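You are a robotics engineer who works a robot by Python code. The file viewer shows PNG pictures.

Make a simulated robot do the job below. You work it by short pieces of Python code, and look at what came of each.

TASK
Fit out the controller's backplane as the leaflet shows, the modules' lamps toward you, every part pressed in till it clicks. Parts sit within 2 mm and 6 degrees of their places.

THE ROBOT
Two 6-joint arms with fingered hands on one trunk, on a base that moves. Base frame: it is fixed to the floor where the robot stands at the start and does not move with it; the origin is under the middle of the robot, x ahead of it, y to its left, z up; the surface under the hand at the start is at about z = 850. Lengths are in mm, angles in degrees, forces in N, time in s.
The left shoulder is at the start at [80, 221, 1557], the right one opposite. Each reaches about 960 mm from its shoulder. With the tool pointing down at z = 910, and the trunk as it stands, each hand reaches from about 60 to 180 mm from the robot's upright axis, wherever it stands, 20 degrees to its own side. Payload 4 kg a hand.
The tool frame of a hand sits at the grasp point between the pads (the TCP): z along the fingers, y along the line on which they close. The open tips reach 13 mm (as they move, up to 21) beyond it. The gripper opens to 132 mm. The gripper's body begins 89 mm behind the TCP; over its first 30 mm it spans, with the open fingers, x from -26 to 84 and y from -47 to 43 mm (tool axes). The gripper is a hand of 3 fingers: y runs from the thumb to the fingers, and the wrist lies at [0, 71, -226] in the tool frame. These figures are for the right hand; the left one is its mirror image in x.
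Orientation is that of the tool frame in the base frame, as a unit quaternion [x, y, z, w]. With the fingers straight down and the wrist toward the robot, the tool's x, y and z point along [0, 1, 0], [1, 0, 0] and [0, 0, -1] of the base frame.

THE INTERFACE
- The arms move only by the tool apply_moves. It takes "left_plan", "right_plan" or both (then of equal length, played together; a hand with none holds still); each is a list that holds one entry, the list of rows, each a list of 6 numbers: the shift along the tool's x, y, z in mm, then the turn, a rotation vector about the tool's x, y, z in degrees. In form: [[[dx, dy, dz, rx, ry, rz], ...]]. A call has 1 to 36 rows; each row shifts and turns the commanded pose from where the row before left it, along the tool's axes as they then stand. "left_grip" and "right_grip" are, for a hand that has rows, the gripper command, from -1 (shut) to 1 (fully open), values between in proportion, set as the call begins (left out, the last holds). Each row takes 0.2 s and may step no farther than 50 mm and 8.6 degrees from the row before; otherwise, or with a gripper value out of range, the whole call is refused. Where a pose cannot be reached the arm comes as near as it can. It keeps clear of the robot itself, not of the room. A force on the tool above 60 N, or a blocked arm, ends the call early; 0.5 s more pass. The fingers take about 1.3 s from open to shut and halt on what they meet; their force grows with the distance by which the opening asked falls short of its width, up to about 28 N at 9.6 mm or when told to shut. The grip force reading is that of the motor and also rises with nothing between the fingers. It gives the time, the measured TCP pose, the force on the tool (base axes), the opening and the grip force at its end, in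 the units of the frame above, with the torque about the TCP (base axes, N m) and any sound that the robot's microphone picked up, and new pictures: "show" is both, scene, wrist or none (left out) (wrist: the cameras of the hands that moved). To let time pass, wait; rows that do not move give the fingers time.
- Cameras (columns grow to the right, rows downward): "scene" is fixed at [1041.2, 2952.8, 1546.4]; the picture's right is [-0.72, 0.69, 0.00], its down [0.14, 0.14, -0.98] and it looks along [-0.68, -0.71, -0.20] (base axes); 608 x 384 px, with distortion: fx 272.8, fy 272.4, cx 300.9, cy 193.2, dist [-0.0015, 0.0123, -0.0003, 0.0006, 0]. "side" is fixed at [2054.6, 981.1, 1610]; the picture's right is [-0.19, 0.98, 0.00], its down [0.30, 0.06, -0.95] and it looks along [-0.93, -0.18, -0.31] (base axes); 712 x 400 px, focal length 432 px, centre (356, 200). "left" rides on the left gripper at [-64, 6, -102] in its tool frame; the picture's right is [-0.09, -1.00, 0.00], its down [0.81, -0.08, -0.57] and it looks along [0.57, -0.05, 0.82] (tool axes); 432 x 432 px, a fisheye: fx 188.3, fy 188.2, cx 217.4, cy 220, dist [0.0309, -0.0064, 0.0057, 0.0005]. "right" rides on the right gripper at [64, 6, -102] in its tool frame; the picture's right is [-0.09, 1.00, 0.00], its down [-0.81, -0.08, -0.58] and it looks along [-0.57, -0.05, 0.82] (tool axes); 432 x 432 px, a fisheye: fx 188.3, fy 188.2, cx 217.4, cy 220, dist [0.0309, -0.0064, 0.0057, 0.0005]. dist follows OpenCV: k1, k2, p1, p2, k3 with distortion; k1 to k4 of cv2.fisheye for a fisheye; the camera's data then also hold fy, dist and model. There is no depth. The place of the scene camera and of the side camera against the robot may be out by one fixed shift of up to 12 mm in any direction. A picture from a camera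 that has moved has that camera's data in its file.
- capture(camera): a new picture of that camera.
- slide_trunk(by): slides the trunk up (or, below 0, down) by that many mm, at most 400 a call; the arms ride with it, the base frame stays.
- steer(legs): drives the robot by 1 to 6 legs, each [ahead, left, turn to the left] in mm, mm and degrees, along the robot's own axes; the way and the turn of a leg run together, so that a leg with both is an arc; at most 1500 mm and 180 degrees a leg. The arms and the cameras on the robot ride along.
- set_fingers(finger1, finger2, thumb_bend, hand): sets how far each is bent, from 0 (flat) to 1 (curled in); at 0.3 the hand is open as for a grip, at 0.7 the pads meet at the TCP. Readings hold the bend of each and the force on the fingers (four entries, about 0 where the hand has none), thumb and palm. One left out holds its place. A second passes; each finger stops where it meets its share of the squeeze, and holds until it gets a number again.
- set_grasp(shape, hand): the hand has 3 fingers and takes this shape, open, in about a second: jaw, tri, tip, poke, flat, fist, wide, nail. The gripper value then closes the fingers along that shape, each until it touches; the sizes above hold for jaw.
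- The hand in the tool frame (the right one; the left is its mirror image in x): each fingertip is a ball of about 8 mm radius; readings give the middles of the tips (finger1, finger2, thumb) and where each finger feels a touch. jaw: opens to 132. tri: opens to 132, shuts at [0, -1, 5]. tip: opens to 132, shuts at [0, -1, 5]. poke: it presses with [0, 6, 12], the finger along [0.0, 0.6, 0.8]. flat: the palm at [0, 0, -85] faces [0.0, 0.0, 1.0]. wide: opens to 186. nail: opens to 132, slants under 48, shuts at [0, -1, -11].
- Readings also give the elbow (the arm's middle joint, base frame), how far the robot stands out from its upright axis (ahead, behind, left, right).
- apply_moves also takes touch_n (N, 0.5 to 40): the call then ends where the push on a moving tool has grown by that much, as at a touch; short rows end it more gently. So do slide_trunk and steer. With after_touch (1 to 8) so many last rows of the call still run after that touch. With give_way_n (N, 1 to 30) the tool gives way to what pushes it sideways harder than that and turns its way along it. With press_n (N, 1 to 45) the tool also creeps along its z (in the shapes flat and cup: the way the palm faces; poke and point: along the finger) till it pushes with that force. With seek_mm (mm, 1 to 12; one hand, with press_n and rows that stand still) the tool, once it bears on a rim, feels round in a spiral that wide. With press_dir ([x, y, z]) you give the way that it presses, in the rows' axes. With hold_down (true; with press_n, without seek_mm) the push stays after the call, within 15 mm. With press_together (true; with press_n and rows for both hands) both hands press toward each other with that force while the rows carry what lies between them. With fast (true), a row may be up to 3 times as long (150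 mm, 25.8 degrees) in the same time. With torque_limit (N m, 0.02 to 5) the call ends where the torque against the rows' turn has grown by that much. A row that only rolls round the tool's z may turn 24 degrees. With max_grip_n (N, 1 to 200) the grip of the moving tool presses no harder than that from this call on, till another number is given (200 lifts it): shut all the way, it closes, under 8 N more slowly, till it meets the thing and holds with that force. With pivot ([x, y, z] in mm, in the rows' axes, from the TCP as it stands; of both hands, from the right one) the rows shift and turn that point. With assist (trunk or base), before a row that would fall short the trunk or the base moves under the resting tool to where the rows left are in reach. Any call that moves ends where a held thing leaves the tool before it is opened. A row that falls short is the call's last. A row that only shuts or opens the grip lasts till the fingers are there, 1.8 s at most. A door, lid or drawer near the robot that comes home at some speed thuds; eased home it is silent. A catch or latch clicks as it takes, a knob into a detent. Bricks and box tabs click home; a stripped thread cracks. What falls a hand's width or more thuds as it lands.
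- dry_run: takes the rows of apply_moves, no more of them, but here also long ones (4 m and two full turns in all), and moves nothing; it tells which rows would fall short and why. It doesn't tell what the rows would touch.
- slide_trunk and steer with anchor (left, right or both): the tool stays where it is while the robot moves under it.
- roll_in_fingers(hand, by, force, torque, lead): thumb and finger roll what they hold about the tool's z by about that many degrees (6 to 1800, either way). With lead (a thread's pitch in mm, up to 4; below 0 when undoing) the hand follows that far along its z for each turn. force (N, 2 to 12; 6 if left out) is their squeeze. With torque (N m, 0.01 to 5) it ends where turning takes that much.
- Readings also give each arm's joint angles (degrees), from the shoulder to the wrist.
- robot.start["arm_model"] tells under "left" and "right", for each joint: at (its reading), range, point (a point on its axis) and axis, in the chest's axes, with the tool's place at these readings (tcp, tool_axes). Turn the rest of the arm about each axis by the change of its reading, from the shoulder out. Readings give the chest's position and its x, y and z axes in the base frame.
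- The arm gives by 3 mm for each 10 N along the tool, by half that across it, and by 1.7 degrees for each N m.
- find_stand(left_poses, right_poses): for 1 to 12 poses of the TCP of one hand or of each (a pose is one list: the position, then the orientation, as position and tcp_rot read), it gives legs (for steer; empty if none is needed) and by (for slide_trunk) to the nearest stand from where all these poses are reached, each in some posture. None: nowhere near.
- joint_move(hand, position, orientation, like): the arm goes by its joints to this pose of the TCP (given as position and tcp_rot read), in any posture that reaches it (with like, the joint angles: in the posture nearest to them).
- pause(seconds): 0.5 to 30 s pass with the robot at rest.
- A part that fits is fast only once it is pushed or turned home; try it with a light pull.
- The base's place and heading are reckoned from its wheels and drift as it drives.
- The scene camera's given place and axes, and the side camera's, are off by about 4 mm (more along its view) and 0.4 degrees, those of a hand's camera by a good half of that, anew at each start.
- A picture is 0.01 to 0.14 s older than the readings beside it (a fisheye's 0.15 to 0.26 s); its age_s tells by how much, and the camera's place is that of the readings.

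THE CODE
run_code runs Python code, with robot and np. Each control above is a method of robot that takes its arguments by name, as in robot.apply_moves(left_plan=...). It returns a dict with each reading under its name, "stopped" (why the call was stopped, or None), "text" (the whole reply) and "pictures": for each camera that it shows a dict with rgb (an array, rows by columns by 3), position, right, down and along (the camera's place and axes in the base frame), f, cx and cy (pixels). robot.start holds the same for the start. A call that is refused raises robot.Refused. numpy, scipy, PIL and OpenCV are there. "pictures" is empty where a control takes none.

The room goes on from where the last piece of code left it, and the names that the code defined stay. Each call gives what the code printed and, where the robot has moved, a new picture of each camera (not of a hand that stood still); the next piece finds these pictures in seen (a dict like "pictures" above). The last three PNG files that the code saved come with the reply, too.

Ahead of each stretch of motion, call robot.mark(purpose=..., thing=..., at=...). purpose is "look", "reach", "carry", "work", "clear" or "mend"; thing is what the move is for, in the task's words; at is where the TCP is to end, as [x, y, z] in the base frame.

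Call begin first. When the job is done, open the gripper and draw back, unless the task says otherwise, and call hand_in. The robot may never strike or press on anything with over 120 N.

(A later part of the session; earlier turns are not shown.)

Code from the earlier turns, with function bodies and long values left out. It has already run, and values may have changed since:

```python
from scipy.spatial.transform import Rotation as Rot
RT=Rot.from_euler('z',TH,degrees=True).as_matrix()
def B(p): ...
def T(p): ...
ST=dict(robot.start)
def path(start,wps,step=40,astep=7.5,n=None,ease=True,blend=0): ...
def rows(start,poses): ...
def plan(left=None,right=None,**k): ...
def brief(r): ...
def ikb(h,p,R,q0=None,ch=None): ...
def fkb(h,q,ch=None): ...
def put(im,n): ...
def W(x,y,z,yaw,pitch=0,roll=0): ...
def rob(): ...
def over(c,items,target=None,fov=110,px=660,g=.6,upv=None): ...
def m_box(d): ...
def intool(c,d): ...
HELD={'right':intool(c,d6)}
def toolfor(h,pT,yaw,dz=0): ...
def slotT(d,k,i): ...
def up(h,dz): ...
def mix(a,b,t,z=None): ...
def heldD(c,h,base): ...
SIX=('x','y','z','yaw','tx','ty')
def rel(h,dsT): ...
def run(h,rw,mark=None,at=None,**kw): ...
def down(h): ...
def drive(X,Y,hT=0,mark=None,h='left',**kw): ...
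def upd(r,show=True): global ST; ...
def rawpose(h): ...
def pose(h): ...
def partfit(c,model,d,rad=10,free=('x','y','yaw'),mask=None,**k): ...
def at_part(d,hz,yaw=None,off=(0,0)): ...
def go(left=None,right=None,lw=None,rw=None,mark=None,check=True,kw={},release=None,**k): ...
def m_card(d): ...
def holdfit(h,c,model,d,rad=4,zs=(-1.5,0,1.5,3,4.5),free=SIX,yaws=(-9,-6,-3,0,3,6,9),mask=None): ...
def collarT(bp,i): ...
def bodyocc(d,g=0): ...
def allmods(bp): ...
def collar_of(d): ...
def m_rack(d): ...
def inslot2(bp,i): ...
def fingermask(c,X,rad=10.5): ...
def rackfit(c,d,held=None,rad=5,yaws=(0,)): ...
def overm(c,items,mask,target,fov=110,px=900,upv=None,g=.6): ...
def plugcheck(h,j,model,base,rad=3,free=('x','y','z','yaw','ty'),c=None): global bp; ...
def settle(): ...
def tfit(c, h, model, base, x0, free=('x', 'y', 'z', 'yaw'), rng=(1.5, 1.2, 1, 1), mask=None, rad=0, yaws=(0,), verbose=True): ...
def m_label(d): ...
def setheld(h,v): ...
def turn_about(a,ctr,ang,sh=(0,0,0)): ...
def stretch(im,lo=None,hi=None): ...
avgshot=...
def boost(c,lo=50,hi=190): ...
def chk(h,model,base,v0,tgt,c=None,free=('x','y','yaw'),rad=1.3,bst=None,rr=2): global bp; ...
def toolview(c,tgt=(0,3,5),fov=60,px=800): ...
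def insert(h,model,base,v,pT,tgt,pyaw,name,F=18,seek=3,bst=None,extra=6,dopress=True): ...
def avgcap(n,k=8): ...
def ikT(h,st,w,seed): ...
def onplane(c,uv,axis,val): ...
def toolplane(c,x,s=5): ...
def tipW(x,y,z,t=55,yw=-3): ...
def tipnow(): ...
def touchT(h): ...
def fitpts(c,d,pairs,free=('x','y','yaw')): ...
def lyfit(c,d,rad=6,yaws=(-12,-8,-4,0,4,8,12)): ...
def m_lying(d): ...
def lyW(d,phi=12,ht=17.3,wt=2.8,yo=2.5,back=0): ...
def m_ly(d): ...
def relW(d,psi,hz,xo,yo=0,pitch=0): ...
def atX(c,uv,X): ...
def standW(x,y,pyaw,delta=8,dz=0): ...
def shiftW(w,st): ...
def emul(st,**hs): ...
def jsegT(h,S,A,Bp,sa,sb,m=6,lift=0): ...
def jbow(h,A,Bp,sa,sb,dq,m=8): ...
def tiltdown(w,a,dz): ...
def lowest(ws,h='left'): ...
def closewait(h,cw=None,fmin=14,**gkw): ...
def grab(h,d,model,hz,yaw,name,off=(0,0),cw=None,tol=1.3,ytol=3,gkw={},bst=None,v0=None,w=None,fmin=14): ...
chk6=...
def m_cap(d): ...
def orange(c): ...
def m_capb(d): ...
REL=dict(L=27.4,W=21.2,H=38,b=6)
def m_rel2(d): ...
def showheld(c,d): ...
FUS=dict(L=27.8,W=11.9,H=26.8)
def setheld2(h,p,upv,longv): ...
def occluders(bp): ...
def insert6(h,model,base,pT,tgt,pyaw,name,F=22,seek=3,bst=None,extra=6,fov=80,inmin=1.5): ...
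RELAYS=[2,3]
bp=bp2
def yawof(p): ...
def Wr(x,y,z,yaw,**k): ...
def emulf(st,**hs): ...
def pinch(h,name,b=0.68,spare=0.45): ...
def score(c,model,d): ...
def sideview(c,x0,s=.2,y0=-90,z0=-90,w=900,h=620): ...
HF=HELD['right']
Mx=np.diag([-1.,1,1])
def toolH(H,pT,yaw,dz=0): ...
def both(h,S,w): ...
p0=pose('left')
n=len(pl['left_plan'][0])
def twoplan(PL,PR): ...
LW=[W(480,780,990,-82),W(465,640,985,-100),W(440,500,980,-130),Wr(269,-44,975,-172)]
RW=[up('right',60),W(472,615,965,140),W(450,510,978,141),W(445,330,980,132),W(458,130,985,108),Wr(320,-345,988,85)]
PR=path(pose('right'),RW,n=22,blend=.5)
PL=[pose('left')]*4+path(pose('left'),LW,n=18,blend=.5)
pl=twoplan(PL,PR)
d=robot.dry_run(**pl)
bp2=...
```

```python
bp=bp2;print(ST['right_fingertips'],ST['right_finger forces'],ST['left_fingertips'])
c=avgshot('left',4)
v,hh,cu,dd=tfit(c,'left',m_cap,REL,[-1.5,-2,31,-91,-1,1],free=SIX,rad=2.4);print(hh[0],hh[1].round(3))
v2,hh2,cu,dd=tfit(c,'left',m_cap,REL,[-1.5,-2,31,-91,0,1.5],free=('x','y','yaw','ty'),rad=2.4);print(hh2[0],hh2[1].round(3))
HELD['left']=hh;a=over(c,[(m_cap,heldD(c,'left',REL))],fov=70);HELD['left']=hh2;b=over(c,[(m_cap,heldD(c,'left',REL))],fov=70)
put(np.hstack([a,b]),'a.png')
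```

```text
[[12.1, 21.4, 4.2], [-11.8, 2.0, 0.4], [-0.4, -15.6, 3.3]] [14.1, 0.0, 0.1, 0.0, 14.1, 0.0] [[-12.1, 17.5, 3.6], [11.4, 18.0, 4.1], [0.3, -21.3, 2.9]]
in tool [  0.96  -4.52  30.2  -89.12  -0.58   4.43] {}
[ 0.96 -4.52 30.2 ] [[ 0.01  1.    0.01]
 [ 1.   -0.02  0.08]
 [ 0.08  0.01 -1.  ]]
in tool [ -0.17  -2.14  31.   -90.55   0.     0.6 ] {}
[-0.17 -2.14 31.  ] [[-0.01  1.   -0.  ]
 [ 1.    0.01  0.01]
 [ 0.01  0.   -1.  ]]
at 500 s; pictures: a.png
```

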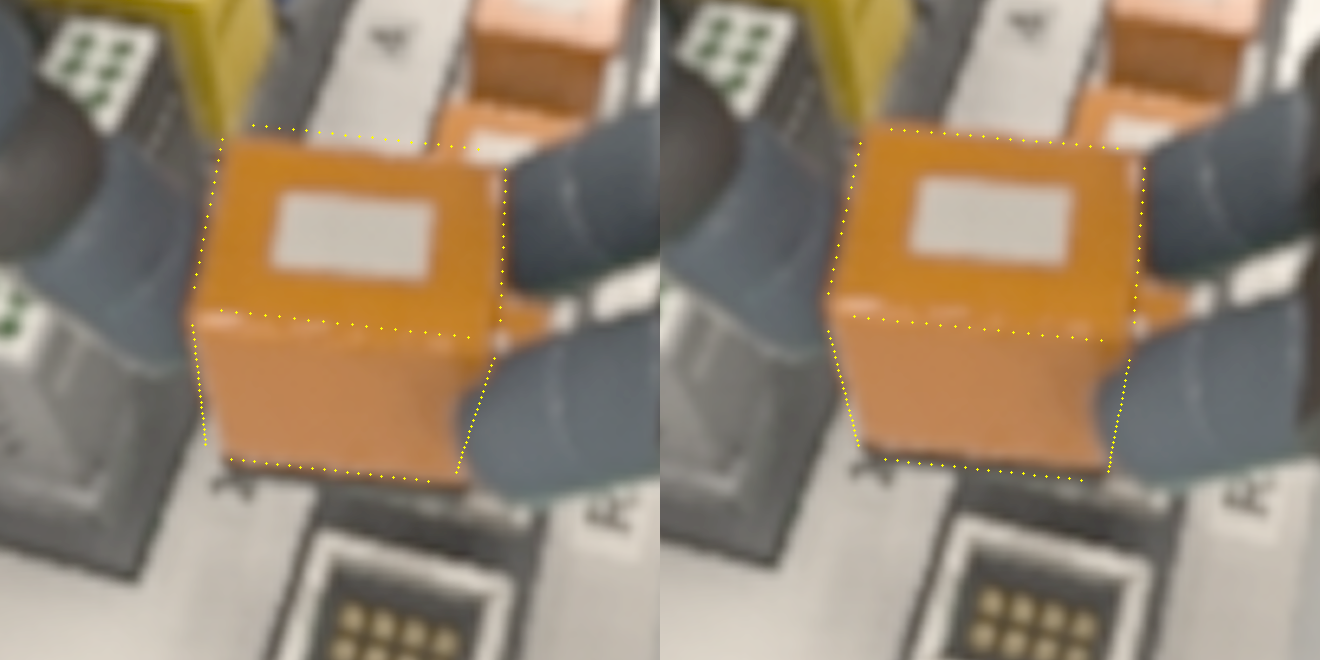

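```python
setheld2('left',[0.4,-2.2,31],[-0.01,0.015,-1],[-0.005,1,0.015])
pT=slotT(bp,'r',0)
t1=toolfor('left',pT,bp['yaw']-180,14)
r=go(left=[mix(pose('left'),t1,1,945),t1],mark=('carry','orange relay'),step=25)
settle();c,hd,pT=chk6('left',m_cap,REL,lambda b:slotT(b,'r',0),free=('x','y','yaw'))
print(ST['right_fingertips'],ST['right_finger forces'])
```

```text
t 501.1 stopped None
left T [ 208.55 -318.87  916.  ] yaw 179.3 z [-0.01  0.01 -1.  ] F [ 0.08 -0.06 -0.5 ] tq [0.02 0.01 0.04] w 26.3 g 28.0
right T [ 262.64 -623.34  987.  ] yaw 85.1 z [ 0. -0. -1.] F [-0.4 -0.2  0. ] tq [-0.02  0.01 -0.01] w 16.4 g 18.3
held {'x': 209.61, 'y': -319.85, 'z': 885.35, 'yaw': 178.62, 'tx': -0.04, 'ty': -0.05} [ 1.29 -2.2  30.99]
rack {'x': 295.02, 'y': -446.31, 'z': 874.91, 'yaw': -0.85}
to go [  0.28  -0.18 -14.15] dyaw 0.5291051844880315
[[12.1, 21.4, 4.2], [-11.8, 2.0, 0.4], [-0.4, -15.6, 3.3]] [14.1, 0.1, 0.1, 0.0, 14.1, 0.0]
at 502 s; pictures: scene, left, side, a.png
```

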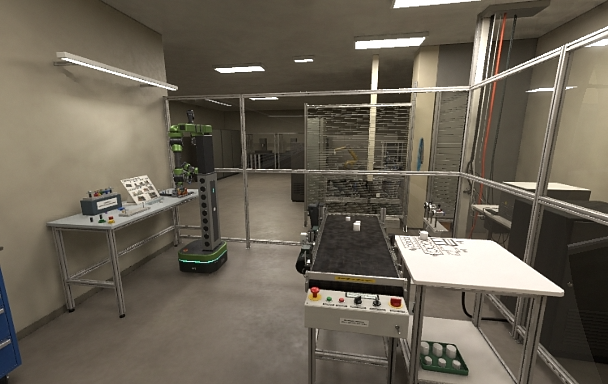

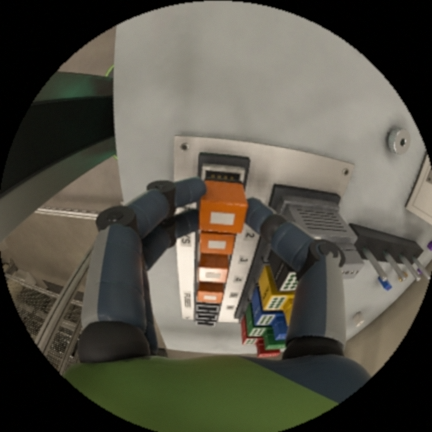

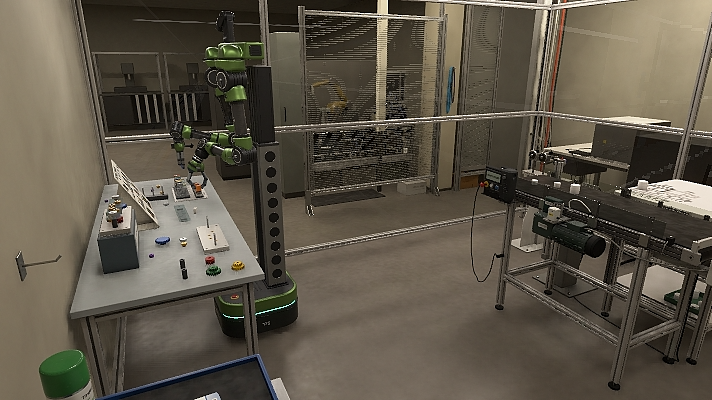

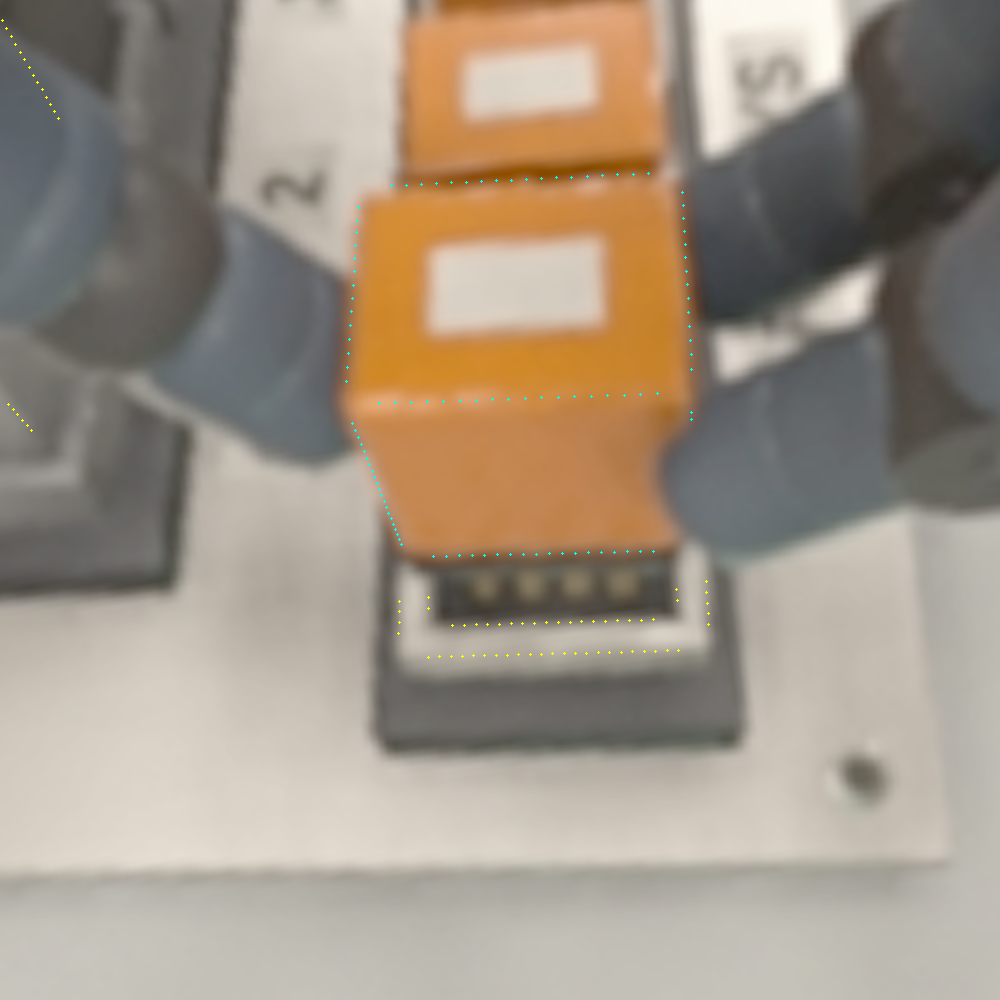

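```python
c,hd,pT,r=insert6('left',m_cap,REL,pT,lambda b:slotT(b,'r',0),-180,'orange relay')
print(ST['right_fingertips'],ST['right_finger forces'])
```

```text
t 503.4 stopped stopped in row 6 (left hand): the force on the tool changed by as much as was asked; the commanded pose now lies on the row's line, as far along as the tool got
left T [ 210.01 -321.08  901.2 ] yaw 179.8 z [-0.02  0.01 -1.  ] F [-1.54  0.78  0.1 ] tq [ 0.06  0.02 -0.02] w 26.3 g 27.9
right T [ 262.5  -623.36  986.9 ] yaw 85.1 z [ 0. -0. -1.] F [-0.18  0.26 -0.1 ] tq [ 0.01 -0.02  0.02] w 16.4 g 18.2
  >> stopped in row 6 (left hand): the force on the tool changed by as much as was asked; the commanded pose now lies on the row's line, as far along as the tool got
went down 15.2 of gap 14.1
held {'x': 210.78, 'y': -320.99, 'z': 870.86, 'yaw': 179.84, 'tx': -0.13, 'ty': -0.2} [ 0.94 -2.26 30.99]
rack {'x': 295.99, 'y': -448.29, 'z': 875.24, 'yaw': -1.02}
to go [ 0.45 -0.78  0.68] dyaw -0.8586012361257644
t 520.9 stopped None
left T [ 208.93 -319.03  898.7 ] yaw 179.6 z [-0.01  0.01 -1.  ] F [ 0.39 -4.16  1.  ] tq [-0.06 -0.07 -0.06] w 26.5 g 28.5
right T [ 262.46 -624.08  986.8 ] yaw 85.1 z [ 0. -0. -1.] F [-0.4 -0.2 -0.1] tq [0.01 0.01 0.05] w 16.9 g 19.7
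  >> the left tool went since the first touch: [1.1, 1.8, -1.2]
sank 3.2 [0.58, 0.68, 5.4]
[[-12.1, 17.5, 3.6], [11.4, 18.0, 4.1], [0.3, -21.3, 2.9]] [12.7, 13.5, 0.0, 0.1, 26.9, 0.0]
held {'x': 209.37, 'y': -318.87, 'z': 867.99, 'yaw': 179.28, 'tx': 0.07, 'ty': 0.02} [ 0.6  -1.74 31.  ]
rack {'x': 295.38, 'y': -447.23, 'z': 874.94, 'yaw': -0.97}
to go [ 1.13 -1.91  3.24] dyaw -0.24600736368222442
[[12.1, 21.4, 4.2], [-11.8, 2.0, 0.4], [-0.4, -15.6, 3.3]] [15.6, 0.1, 0.1, 0.0, 15.6, 0.0]
at 521 s; pictures: scene, left, side, a.png
```

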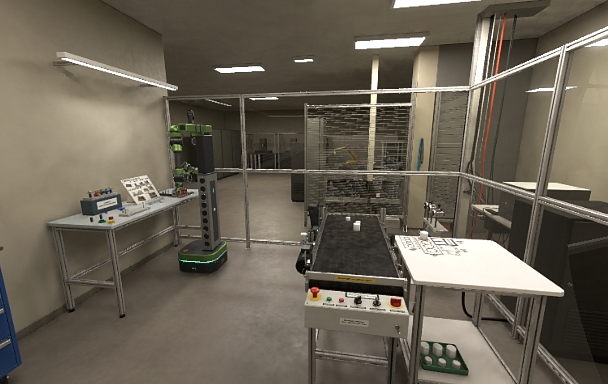

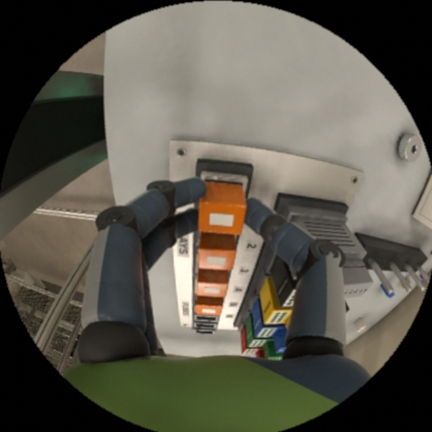

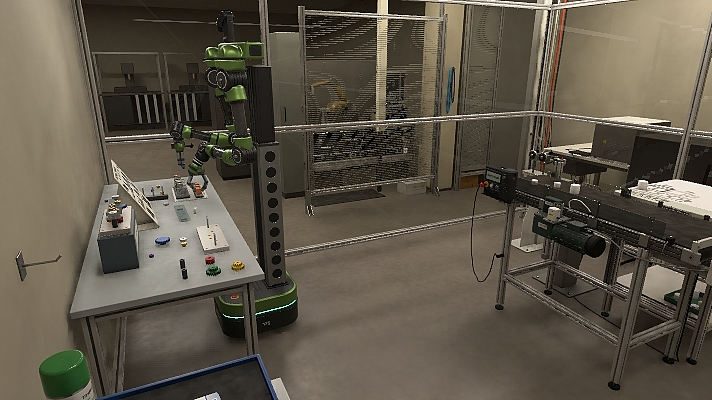

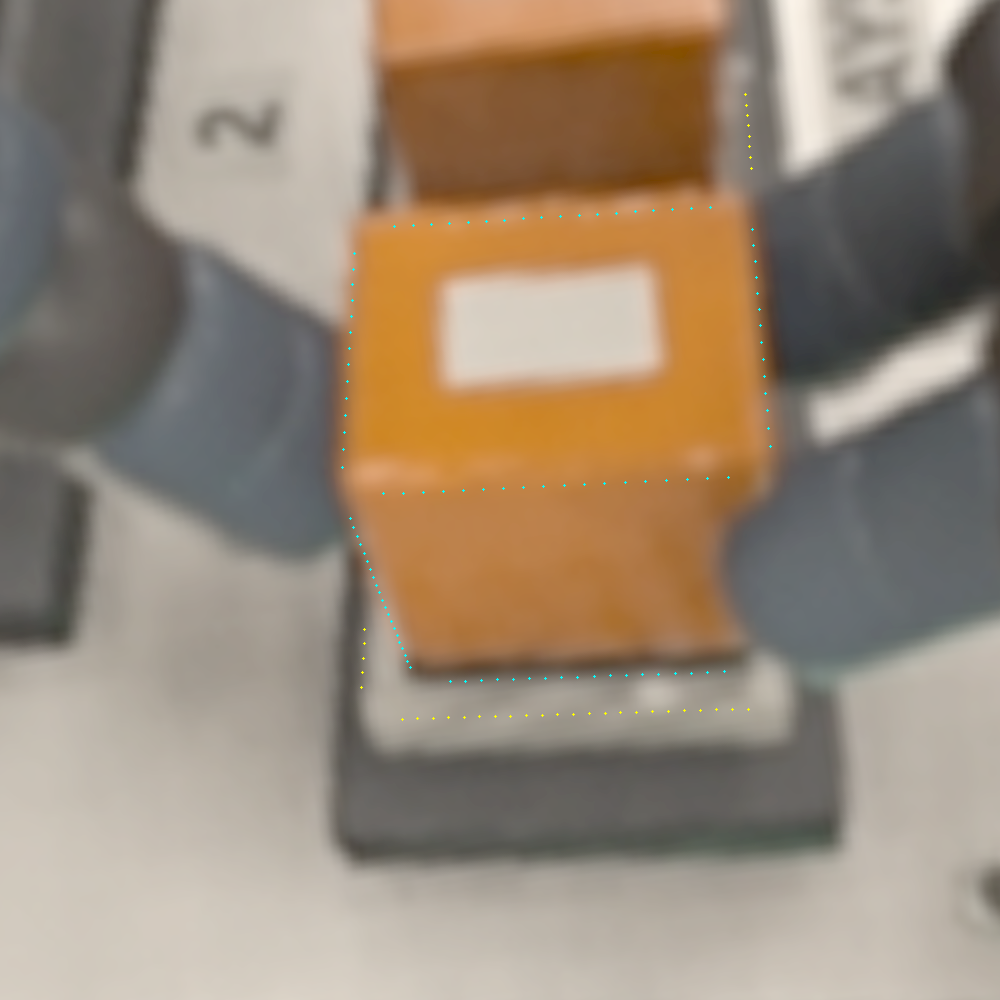

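```python
z0=pose('left')[0][2]
r=run('left',rel('left',[[0.25,-0.6,0]]*2)+[[0.]*6]*5,mark=('work','orange relay'),at=pose('left')[0]+[0,0,-6],press_n=22,press_dir=down('left'))
print(z0-rawpose('left')[0][2],r.get('left_mean force'))
c,hd,pT=chk6('left',m_cap,REL,lambda b:slotT(b,'r',0),rr=2,free=('x','y','yaw'),fov=110)
```

```text
t 522.5 stopped None
left T [ 210.05 -318.36  894.5 ] yaw 179.6 z [-0.01  0.01 -1.  ] F [-0.18  3.26 20.8 ] tq [-0.02  0.05 -0.02] w 27.3 g 27.9
right T [ 262.76 -621.68  986.8 ] yaw 85.1 z [ 0.   -0.01 -1.  ] F [0.14 0.02 0.3 ] tq [-0.02 -0.05  0.  ] w 16.4 g 19.3
  >> heard: snap
4.52347355362906 [0.02, 1.03, 16.41]
held {'x': 210.04, 'y': -319.94, 'z': 863.41, 'yaw': 179.41, 'tx': 0.19, 'ty': 0.0} [ 1.82 -1.18 31.  ]
rack {'x': 296.05, 'y': -448.0, 'z': 875.08, 'yaw': -1.17}
to go [ 1.56 -1.32  7.97] dyaw -0.5794817434215531
at 523 s; pictures: scene, left, side, a.png
```

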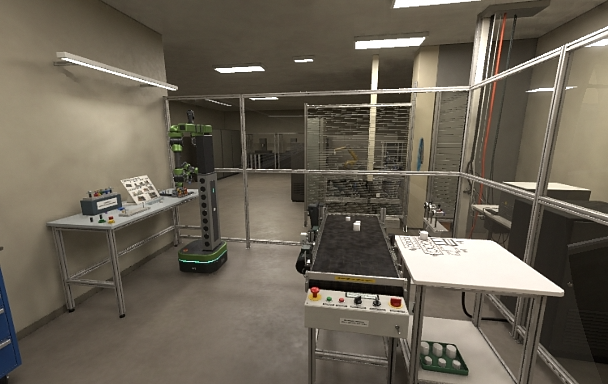

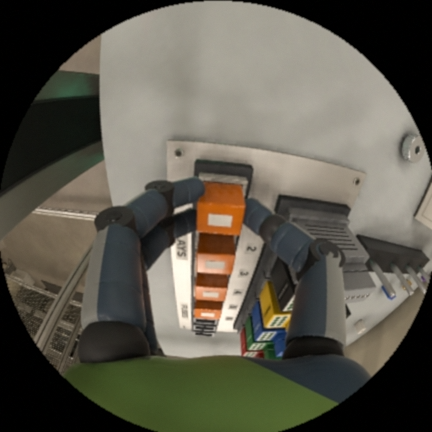

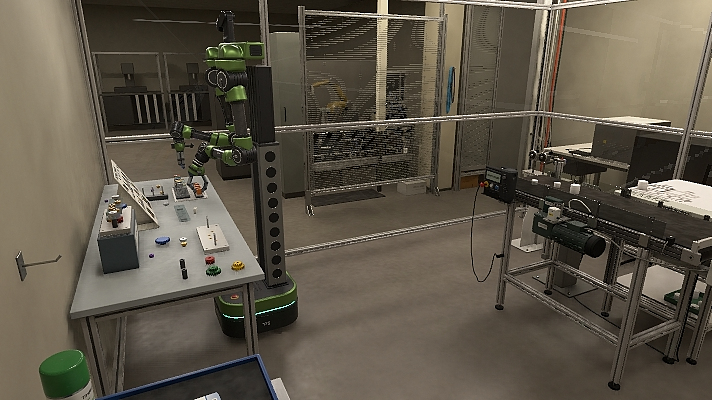

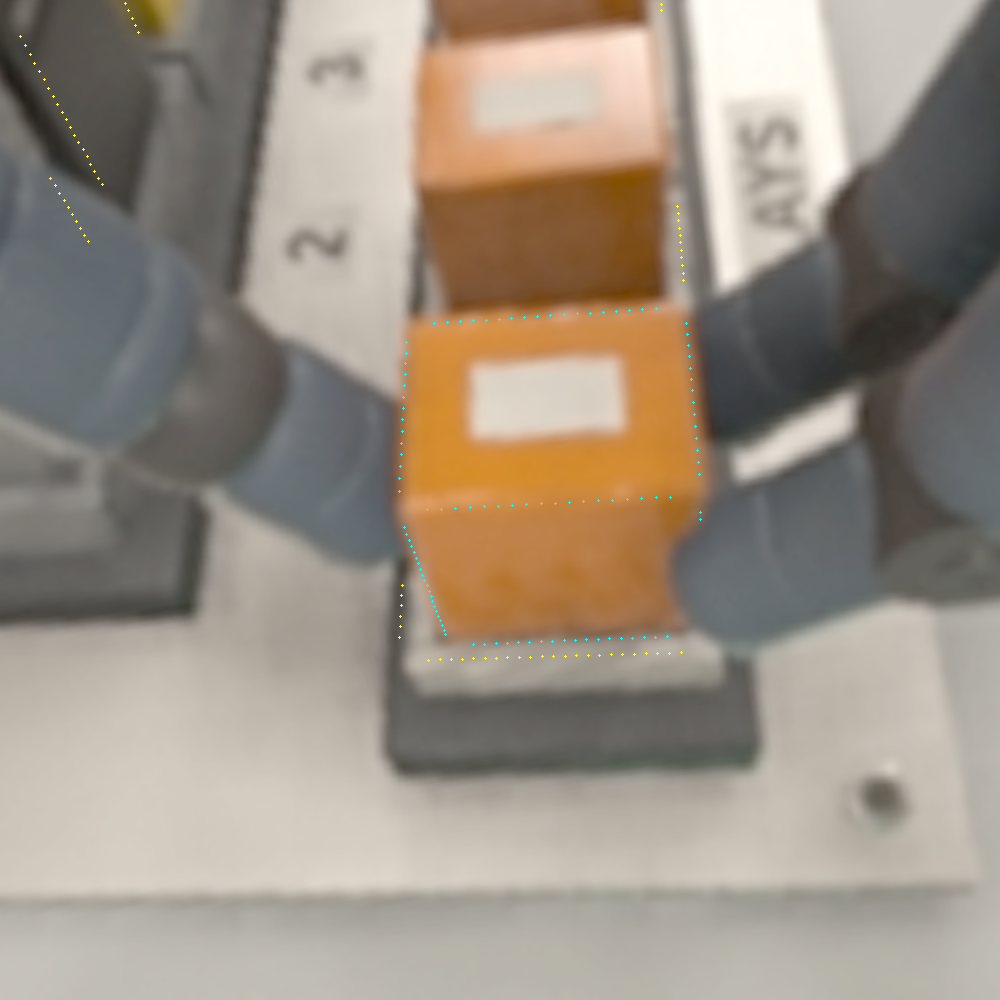

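```python
RELAYS[:]=[0,1,2,3]
FW1=dict(FUS,x=267,y=-46,z=850,yaw=67,tx=0,ty=0)
g=at_part(FW1,72,-96.5,off=(-5.7,0))
a=up('left',45)
r=go(left=[a,W(230,-190,950,-135),g],lw=46,mark=('reach','white fuse'),release='left',blend=.3,step=30)
settle();c=avgshot('left',5)
put(over(boost(c,110,230),[(m_box,FW1)],fov=110),'a.png')
```

```text
t 526.2 stopped None
left T [269.18 -46.01 922.7 ] yaw -96.0 z [-0.  0. -1.] F [-0.84  0.38  0.2 ] tq [ 0.01 -0.03  0.02] w 46.8 g 0.0
right T [ 264.04 -623.14  987.5 ] yaw 85.1 z [ 0.   -0.01 -1.  ] F [ 0.18  0.74 -0.3 ] tq [ 0.01 -0.01  0.  ] w 16.5 g 19.5
at 527 s; pictures: scene, left, side, a.png
```

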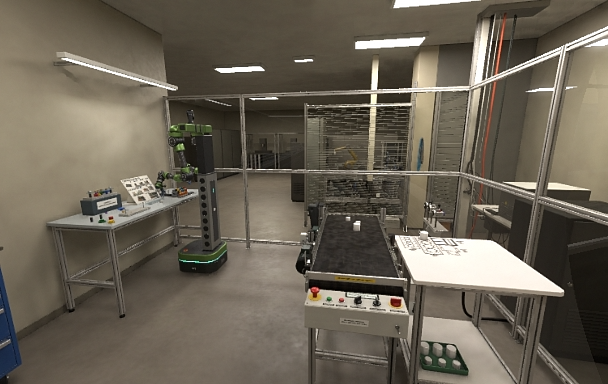

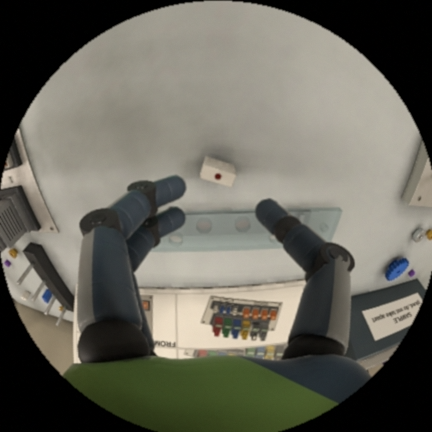

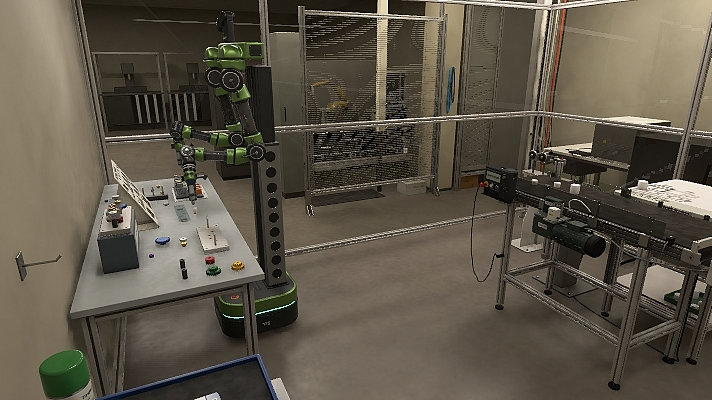

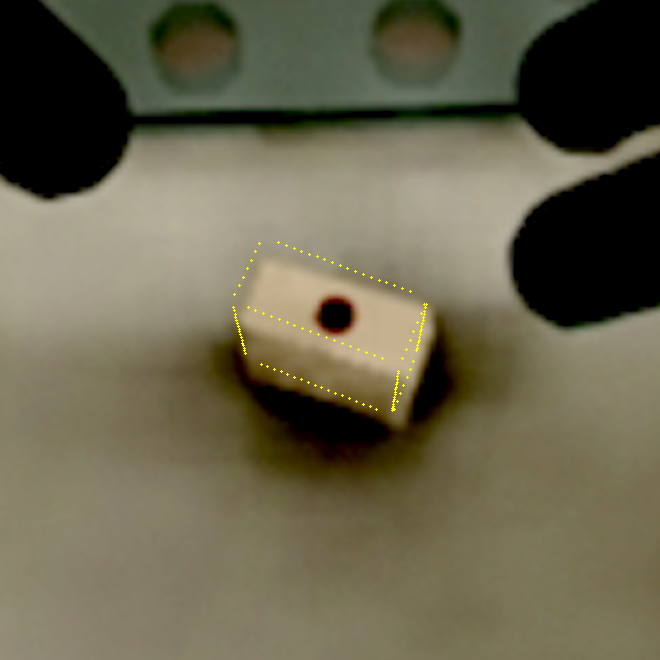

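```python
BW=(100,230)
FW1=partfit(boost(c,*BW),m_box,FW1,6,yaws=(-4,0,4),st=.8)
tg=at_part(FW1,25.3,FW1['yaw']-180+16.5,(-5.8,0))
r=go(left=[mix(pose('left'),tg,1,900),tg],mark=('reach','white fuse'),step=10,kw=dict(touch_n=5))
settle();c=avgshot('left',5);FW1=partfit(boost(c,*BW),m_box,FW1,3,yaws=(0,),st=.8);o=intool(c,FW1);print(o,ST['left_fingertips'])
put(over(boost(c,60,230),[(m_box,FW1)],fov=80),'a.png')
```

```text
fit {'x': 263.91, 'y': -47.41, 'z': 850.0, 'yaw': 71.67, 'tx': 0.0, 'ty': 0.0}
t 529.1 stopped None
left T [271.   -47.25 874.3 ] yaw -91.8 z [ 0. -0. -1.] F [-0.32  0.24 -0.1 ] tq [ 0.02 -0.01 -0.01] w 46.8 g 0.1
right T [ 263.9  -623.16  987.5 ] yaw 85.1 z [ 0.   -0.01 -1.  ] F [ 0.04 -0.28  0.  ] tq [-0.   -0.02  0.02] w 16.5 g 19.6
fit {'x': 264.27, 'y': -46.03, 'z': 850.0, 'yaw': 72.83, 'tx': 0.0, 'ty': 0.0}
(array([-7.08, -0.96, 24.39]), array([[ 0.26, -0.96,  0.  ],
       [-0.96, -0.26,  0.  ],
       [-0.  , -0.  , -1.  ]])) [[-11.8, 30.1, 4.8], [12.4, 30.4, 5.7], [0.0, -31.7, 4.1]]
at 530 s; pictures: scene, left, side, a.png
```

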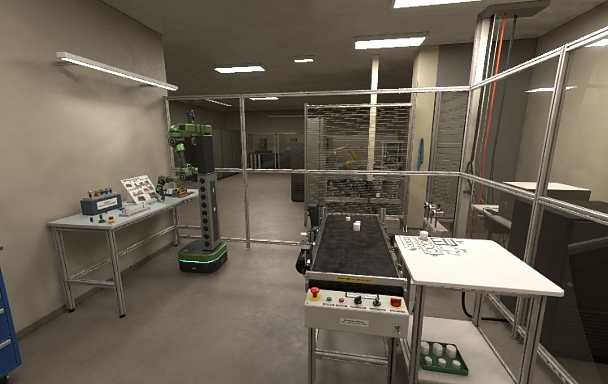

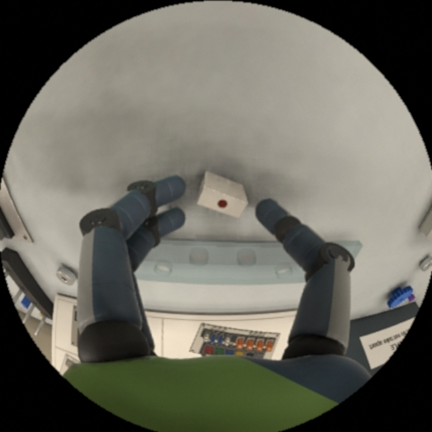

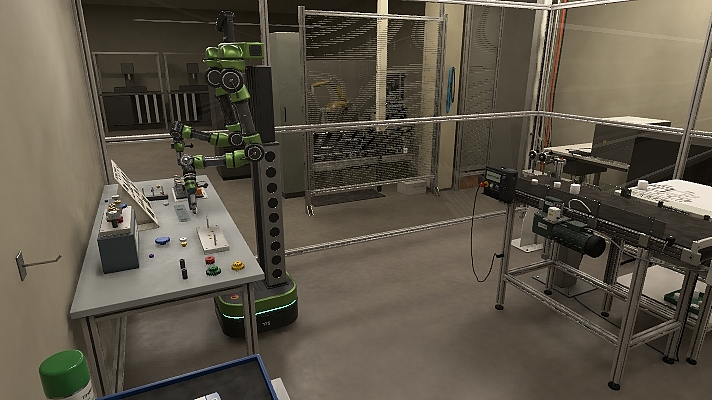

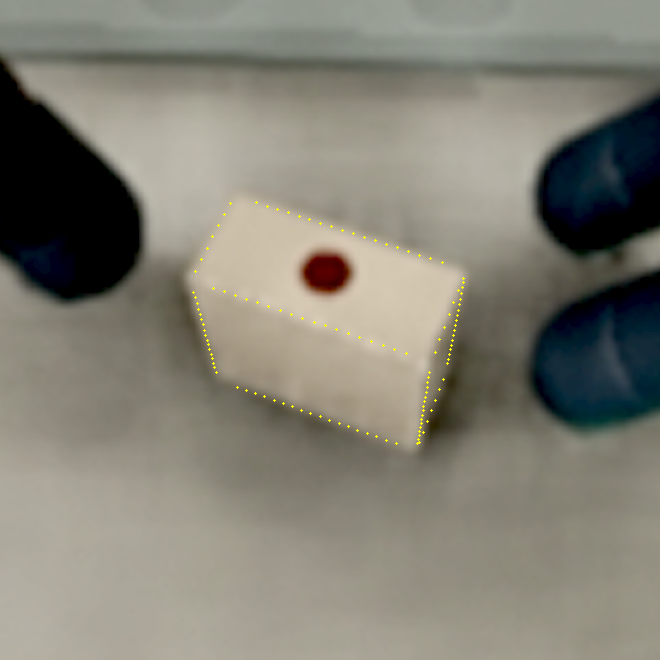

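```python
run('left',[[-1.3,-0.5,-1.0,0,0,0]],mark=('reach','white fuse'))
closewait('left',None,fmin=15,mark=('reach','white fuse'))
c=avgshot('left',5)
v,hh,cu,dd=tfit(boost(c,60,230),'left',m_box,FUS,[-4.8,2.5,22,-109,2,8],free=SIX,rad=3,yaws=(-4,0,4));print(hh[0],hh[1].round(3));HELD['left']=hh
put(over(boost(c,40,230),[(m_box,heldD(c,'left',FUS))],fov=80),'a.png')
```

```text
t 530.2 stopped None
left T [270.68 -46.01 875.5 ] yaw -91.8 z [ 0. -0. -1.] F [ 0.62 -1.34  0.2 ] tq [0.03 0.03 0.01] w 46.8 g 0.0
right T [ 263.9  -623.16  987.5 ] yaw 85.1 z [ 0.   -0.01 -1.  ] F [ 0.32 -0.24 -0.8 ] tq [-0.05  0.03  0.  ] w 16.5 g 19.3
t 531.8 stopped None
left T [270.48 -46.11 875.6 ] yaw -91.8 z [ 0. -0. -1.] F [ 0.32 -0.74  0.  ] tq [-0.03  0.01  0.01] w 23.9 g 0.1
right T [ 263.9  -623.16  987.5 ] yaw 85.1 z [ 0.   -0.01 -1.  ] F [-0.3 -0.4  0.3] tq [0.01 0.02 0.  ] w 16.8 g 19.7
[[-11.5, 21.0, 5.1], [12.6, 14.1, 5.0], [0.1, -21.9, 4.2]] [0.0, 0.0, 0.0, 0.0, 0.0, 0.1] None
[[-11.5, 22.2, 4.7], [12.3, -9.0, -0.1], [-0.4, -15.8, 1.7]] [16.5, 0.1, 0.0, 0.0, 20.8, 0.1] [[-10.6, 18.2, 4.5], None, [0.0, -9.2, 0.9]]
in tool [  -5.42    1.46   20.7  -109.2     3.4     6.53] {}
[-5.42  1.46 20.7 ] [[-0.33  0.94 -0.09]
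 [ 0.94  0.34  0.09]
 [ 0.11 -0.06 -0.99]]
at 533 s; pictures: scene, left, side, a.png
```

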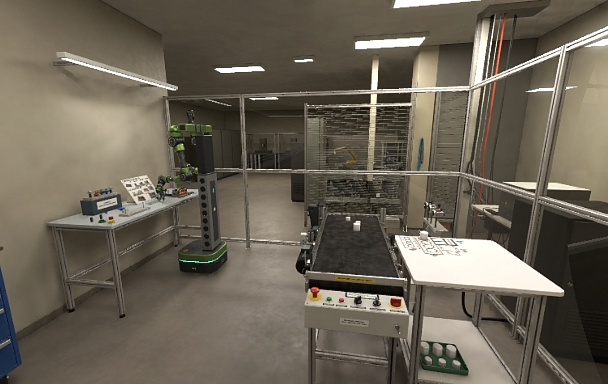

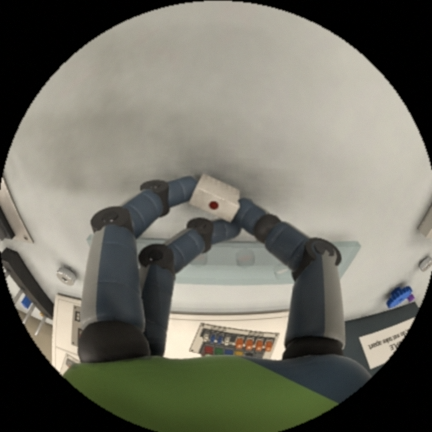

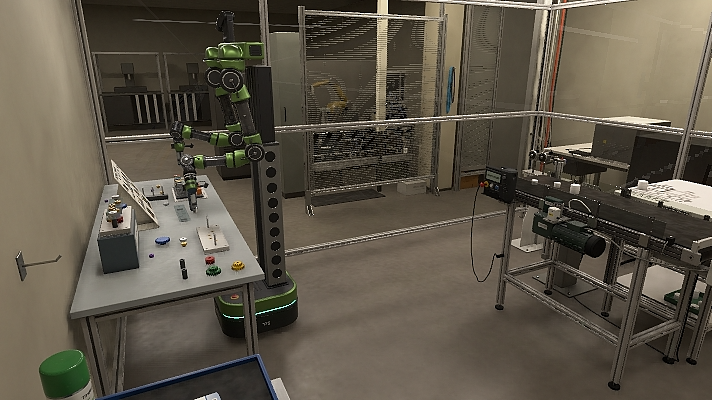

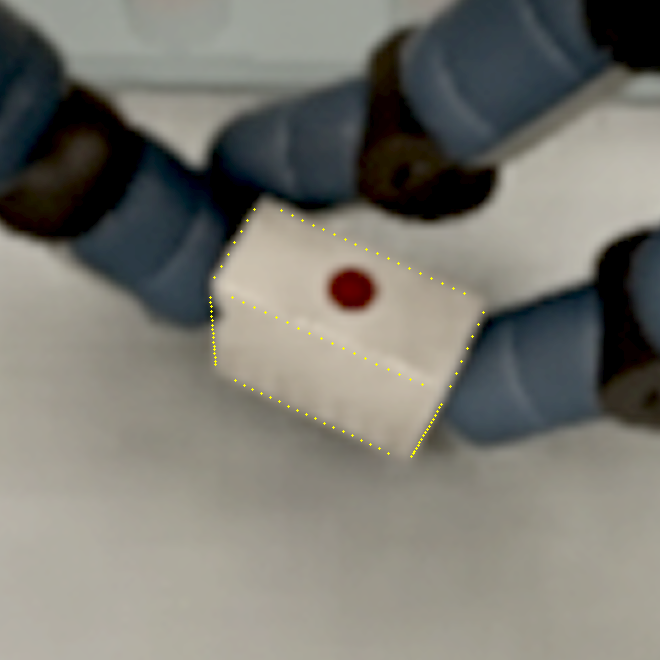

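```python
def lean(w,az,deg):
    ax=B([np.sin(np.radians(az)),-np.cos(np.radians(az)),0])   # tool z swings toward azimuth az
    return (w[0],Rot.from_rotvec(ax*np.radians(deg)).as_matrix()@w[1])
print((RT.T@lean(W(0,0,0,0),0,10)[1])[:,2])
D2=np.array([-22,-470]);r0=rob()
def atstand(w,S=D2):   # the pose which, after the drive to S, becomes w
    return shiftW(w,S)
tL=toolfor('left',slotT(bp,'f',0),bp['yaw'],62)
eL=atstand(tL);print(T(eL[0]),yawof(eL),(RT.T@eL[1])[:,2])
for ln in (6,10,14,18):
    LW=[up('left',45),lean(W(255,-140,945,-62),-20,ln*.7),lean(W(220,-225,950,-20),-35,ln),eL]
    PL=path(pose('left'),LW,blend=.4);q=ST['left_joint angles'];o=[]
    for w in PL: q,e=ikb('left',*w,q0=q);o.append((int(q[4]),int(q[5]),int(e)))
    print(ln,o)
```

```text
[ 0.17  0.   -0.98]
[ 171.61 -295.31  955.38] 19.26540796049593 [ 0.11 -0.06 -0.99]
6 [(-39, -97, 0), (-39, -104, 0), (-37, -111, 0), (-34, -115, 10), (-29, -115, 34), (-24, -115, 53), (-18, -115, 66), (-11, -115, 76), (-4, -115, 81), (3, -115, 81), (10, -115, 75), (17, -115, 65), (22, -115, 52), (27, -115, 35), (32, -115, 15), (35, -114, 0), (36, -111, 0)]
10 [(-39, -97, 0), (-39, -103, 0), (-37, -109, 0), (-35, -115, 0), (-30, -115, 20), (-26, -115, 37), (-20, -115, 50), (-14, -115, 59), (-7, -115, 65), (-1, -115, 66), (5, -115, 64), (11, -115, 57), (17, -115, 49), (23, -115, 39), (27, -115, 26), (32, -115, 10), (35, -114, 0), (36, -111, 0)]
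14 [(-39, -97, 0), (-39, -103, 0), (-37, -109, 0), (-34, -114, 0), (-30, -115, 12), (-25, -115, 26), (-20, -115, 39), (-14, -115, 47), (-7, -115, 51), (-1, -115, 52), (5, -115, 48), (11, -115, 40), (17, -115, 36), (22, -115, 29), (27, -115, 19), (31, -115, 6), (35, -113, 0), (36, -111, 0)]
18 [(-39, -97, 0), (-39, -103, 0), (-37, -108, 0), (-34, -113, 0), (-30, -115, 4), (-25, -115, 16), (-20, -115, 27), (-13, -115, 34), (-7, -115, 38), (-1, -115, 37), (5, -115, 32), (11, -115, 24), (16, -115, 23), (21, -115, 19), (26, -115, 12), (31, -115, 2), (34, -113, 0), (36, -111, 0)]
at 533 s; pictures: none, as the robot has not moved
```

```python
def jway2(h,a,b,qa=None,seedb=None,n=14,bow=0,bow5=0):
    qa=ikb(h,*a,q0=qa)[0];qb,e=ikb(h,*b,q0=seedb);assert e<1,(qb,e)
    fa=fkb(h,qa);fb=fkb(h,qb);out=[]
    for t in np.linspace(0,1,n+1)[1:]:
        q=qa+(qb-qa)*t;q[5]+=bow5*np.sin(np.pi*t);p,R=fkb(h,q)
        out.append((p+(a[0]-fa[0])*(1-t)+(b[0]-fb[0])*t+[0,0,bow*np.sin(np.pi*t)],R))
    out[-1]=b
    return out,qb
a=up('left',45)
J,qb=jway2('left',a,eL,seedb=[-50,0,0,110,35,-105,70],bow=-15);print(qb)
for w in J: print(T(w[0]).round(),round(yawof(w)),(RT.T@w[1])[:,2].round(2),np.round(ikb('left',*w,q0=[-30,-10,0,115,0,-105,0])[0][4:6]))
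```

```text
[ -46.11  -15.89    0.    119.16   36.24 -111.38   73.62]
[285. -78. 915.] -86 [ 0.1  -0.09 -0.99] [ -34. -101.]
[ 297. -108.  912.] -79 [ 0.2  -0.17 -0.97] [ -29. -102.]
[ 306. -136.  912.] -72 [ 0.28 -0.23 -0.93] [ -24. -102.]
[ 311. -162.  914.] -64 [ 0.34 -0.27 -0.9 ] [ -18. -102.]
[ 314. -185.  917.] -56 [ 0.4  -0.29 -0.87] [ -13. -103.]
[ 312. -205.  920.] -46 [ 0.44 -0.3  -0.85] [  -7. -103.]
[ 308. -223.  923.] -35 [ 0.46 -0.3  -0.84] [  -2. -104.]
[ 299. -239.  926.] -25 [ 0.47 -0.28 -0.84] [   4. -105.]
[ 287. -253.  929.] -15 [ 0.46 -0.25 -0.85] [   9. -105.]
[ 271. -265.  932.] -6 [ 0.43 -0.22 -0.88] [  14. -107.]
[ 251. -275.  936.] 2 [ 0.37 -0.19 -0.91] [  20. -108.]
[ 228. -284.  941.] 8 [ 0.3  -0.15 -0.94] [  25. -109.]
[ 201. -291.  947.] 14 [ 0.22 -0.11 -0.97] [  31. -110.]
[ 172. -295.  955.] 19 [ 0.11 -0.06 -0.99] [  36. -111.]
at 533 s; pictures: none, as the robot has not moved
```

```python
a=up('left',50)
J,qb=jway2('left',a,eL,seedb=[-50,0,0,110,35,-105,70],bow=0,n=17)
PL=[up('left',12),up('left',34)]+J
eR=Wr(325,-275,975,70)
PR=[pose('right')]*8+path(pose('right'),[eR],n=11)
pl=twoplan(PL,PR);print(np.round(np.abs(np.array(pl['left_plan'][0])).max(0),1),max(np.linalg.norm(np.array(pl['left_plan'][0])[:,3:],axis=1)))
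print(robot.dry_run(**pl)['text'][:600])
S=(D2[0],D2[1],1513)
need={}
for i in (1,2,3): need['Rf%d'%i]=('right',[toolH(HF,slotT(bp,'f',i),-1,dz) for dz in (-10,30)])
need['Rf3b']=('right',[toolH((Mx@HELD['left'][0],np.column_stack([Mx@HELD['left'][1][:,0],-Mx@HELD['left'][1][:,1],Mx@HELD['left'][1][:,2]])),slotT(bp,'f',3),-1,dz) for dz in (-10,30)])
need['Lf0']=('left',[toolfor('left',slotT(bp,'f',0),-1,dz) for dz in (-10,45)])
need['RFB1']=('right',[W(548,-478,z,-42) for z in (876,965)])
need['RFW2']=('right',[W(586,-628,z,80) for z in (876,965)])
need['RFW2b']=('right',[W(574,-628,z,-100) for z in (876,965)])
for k,(h,ws) in need.items(): print('  ',k,*[both(h,S,w)+' |' for w in ws])
```

```text
[14.8 25.9 22.   4.4  4.8  7.4] 8.428281887384777
right hand would fall short: row 19 (row 19: joint 5 at its end (1 is at the shoulder); short by 4.0 mm and 1.0 degrees; the last pose is in reach with the trunk moved by 50.0 mm; with assist the robot looks for a place from which the rows are in reach)
left fingertips at the last pose, as now bent (base frame): [[-122.0, -336.0, 955.0], [-135.0, -299.0, 956.0], [-146.0, -305.0, 954.0]]
right fingertips at the last pose, as now bent (base frame): [[-267.0, -534.0, 971.0], [-279.0, -562.0, 976.0], [-299.0, -556.0, 972.0]]
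   Rf1 [ -38  -25  114   30 -101   60] | [ -38  -25  121   31 -107   64] |
   Rf2 [ -32  -27  116   29 -104   54] | [ -32  -28  123   29 -109   57] |
   Rf3 [ -25  -30  117   27 -106   47] | [ -25  -30  124   28 -112   50] |
   Rf3b [ -21  -28  115   28 -111   44] | NONE [ -21.  -28.    0.  122.   29. -116.   48.] 1 |
   Lf0 [ -46  -16  107   34 -101   67] | [ -46  -16  117   36 -109   72] |
   RFB1 [-17  37  36  34 -96  55] | [ -17   31   61   36 -111   67] |
   RFW2 [-14  33  42 -36 -94 -63] | [ -14   29   64  -38 -108  -74] |
   RFW2b [   1   22   62 -140   79  -87] [  1  21  62  40 -79  93] | [  1  20  79  39 -91 103] |
at 533 s; pictures: scene, side
```

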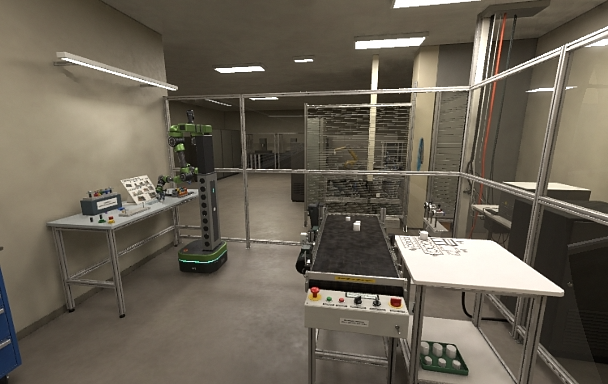

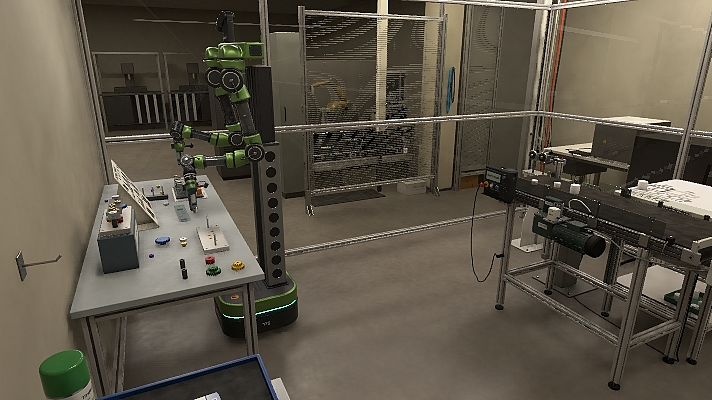

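```python
D2=np.array([0,-490]);S=(D2[0],D2[1],1513)
for k,(h,ws) in need.items(): print('  ',k,*[both(h,S,w)+' |' for w in ws])
eL=shiftW(toolfor('left',slotT(bp,'f',0),bp['yaw'],62),D2);print(T(eL[0]))
J,qb=jway2('left',up('left',50),eL,seedb=[-50,0,0,110,35,-105,70],bow=0,n=18)
PL=[up('left',12),up('left',34)]+J
print([T(w[0]).round().tolist() for w in J[::3]])
eR=Wr(320,-275,975,82)
PR=[pose('right')]*10+path(pose('right'),[eR],n=10)
pl=twoplan(PL,PR);print(max(np.linalg.norm(np.array(pl['left_plan'][0])[:,3:],axis=1)))
d=robot.dry_run(**pl);print(d['text'][:300])
if d['text'].startswith('every row'):
    robot.mark(purpose='carry',thing='white fuse',at=[float(v) for v in eL[0]])
    r=upd(robot.apply_moves(**pl,right_grip=-1),False);brief(r);print(r['left_fingertips'],r['left_finger forces'],r['right_fingertips'],r['right_finger forces'],r['stands out'])
```

```text
Rf1 [-46 -25 115  31 -97  67] | [ -46  -26  121   32 -103   70] |
   Rf2 [-40 -28 116  30 -99  61] | [ -40  -29  123   31 -105   65] |
   Rf3 [ -34  -31  118   29 -101   55] | [ -34  -32  125   30 -107   58] |
   Rf3b [ -29  -29  116   30 -106   51] | [ -29  -30  123   32 -111   55] |
   Lf0 [ -47  -21  111   34 -100   67] | [ -47  -21  120   36 -108   72] |
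   RFB1 [-20  32  44  35 -97  59] | [ -20   29   65   37 -111   70] |
   RFW2 [-16  29  49 -35 -97 -62] | [ -16   26   69  -38 -111  -73] |
   RFW2b [  -2   17   68 -140   79  -84] [ -2  17  68  40 -79  96] | [ -2  17  84  39 -91 106] |
[ 149.34 -275.62  955.38]
[[280.0, -71.0, 923.0], [300.0, -137.0, 926.0], [303.0, -190.0, 936.0], [287.0, -229.0, 943.0], [251.0, -255.0, 946.0], [196.0, -271.0, 949.0]]
7.898132486446989
every row is in reach
left fingertips at the last pose, as now bent (base frame): [[-120.0, -306.0, 954.0], [-132.0, -269.0, 955.0], [-144.0, -275.0, 954.0]]
right fingertips at the last pose, as now bent (base frame): [[-275.0, -527.0, 970.0], [-280.0, -557.0, 975.0], [-301.0, -555.0, 971.0]]
t 537.8 stopped None
left T [ 147.62 -274.78  956.7 ] yaw 19.1 z [ 0.11 -0.06 -0.99] F [ 0.32 -0.74 -0.6 ] tq [-0.02 -0.01 -0.02] w 15.8 g 27.4
right T [ 267.6  -557.61  975.5 ] yaw 81.9 z [-0.01  0.   -1.  ] F [-0.5  0.5  0. ] tq [-0.03 -0.02  0.01] w 15.5 g 27.6
[[-12.0, 20.9, 5.0], [12.1, -10.4, -1.4], [-0.3, -15.4, 1.4]] [17.4, 0.1, 0.0, 0.1, 21.2, 0.0] [[12.0, 22.0, 5.4], [-12.3, -4.0, -2.6], [-0.5, -14.7, 2.8]] [22.6, 0.0, 0.1, 0.0, 22.6, 0.0] [378.0, 290.0, 370.0, 341.0]
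at 538 s; pictures: scene, right, left, side
```

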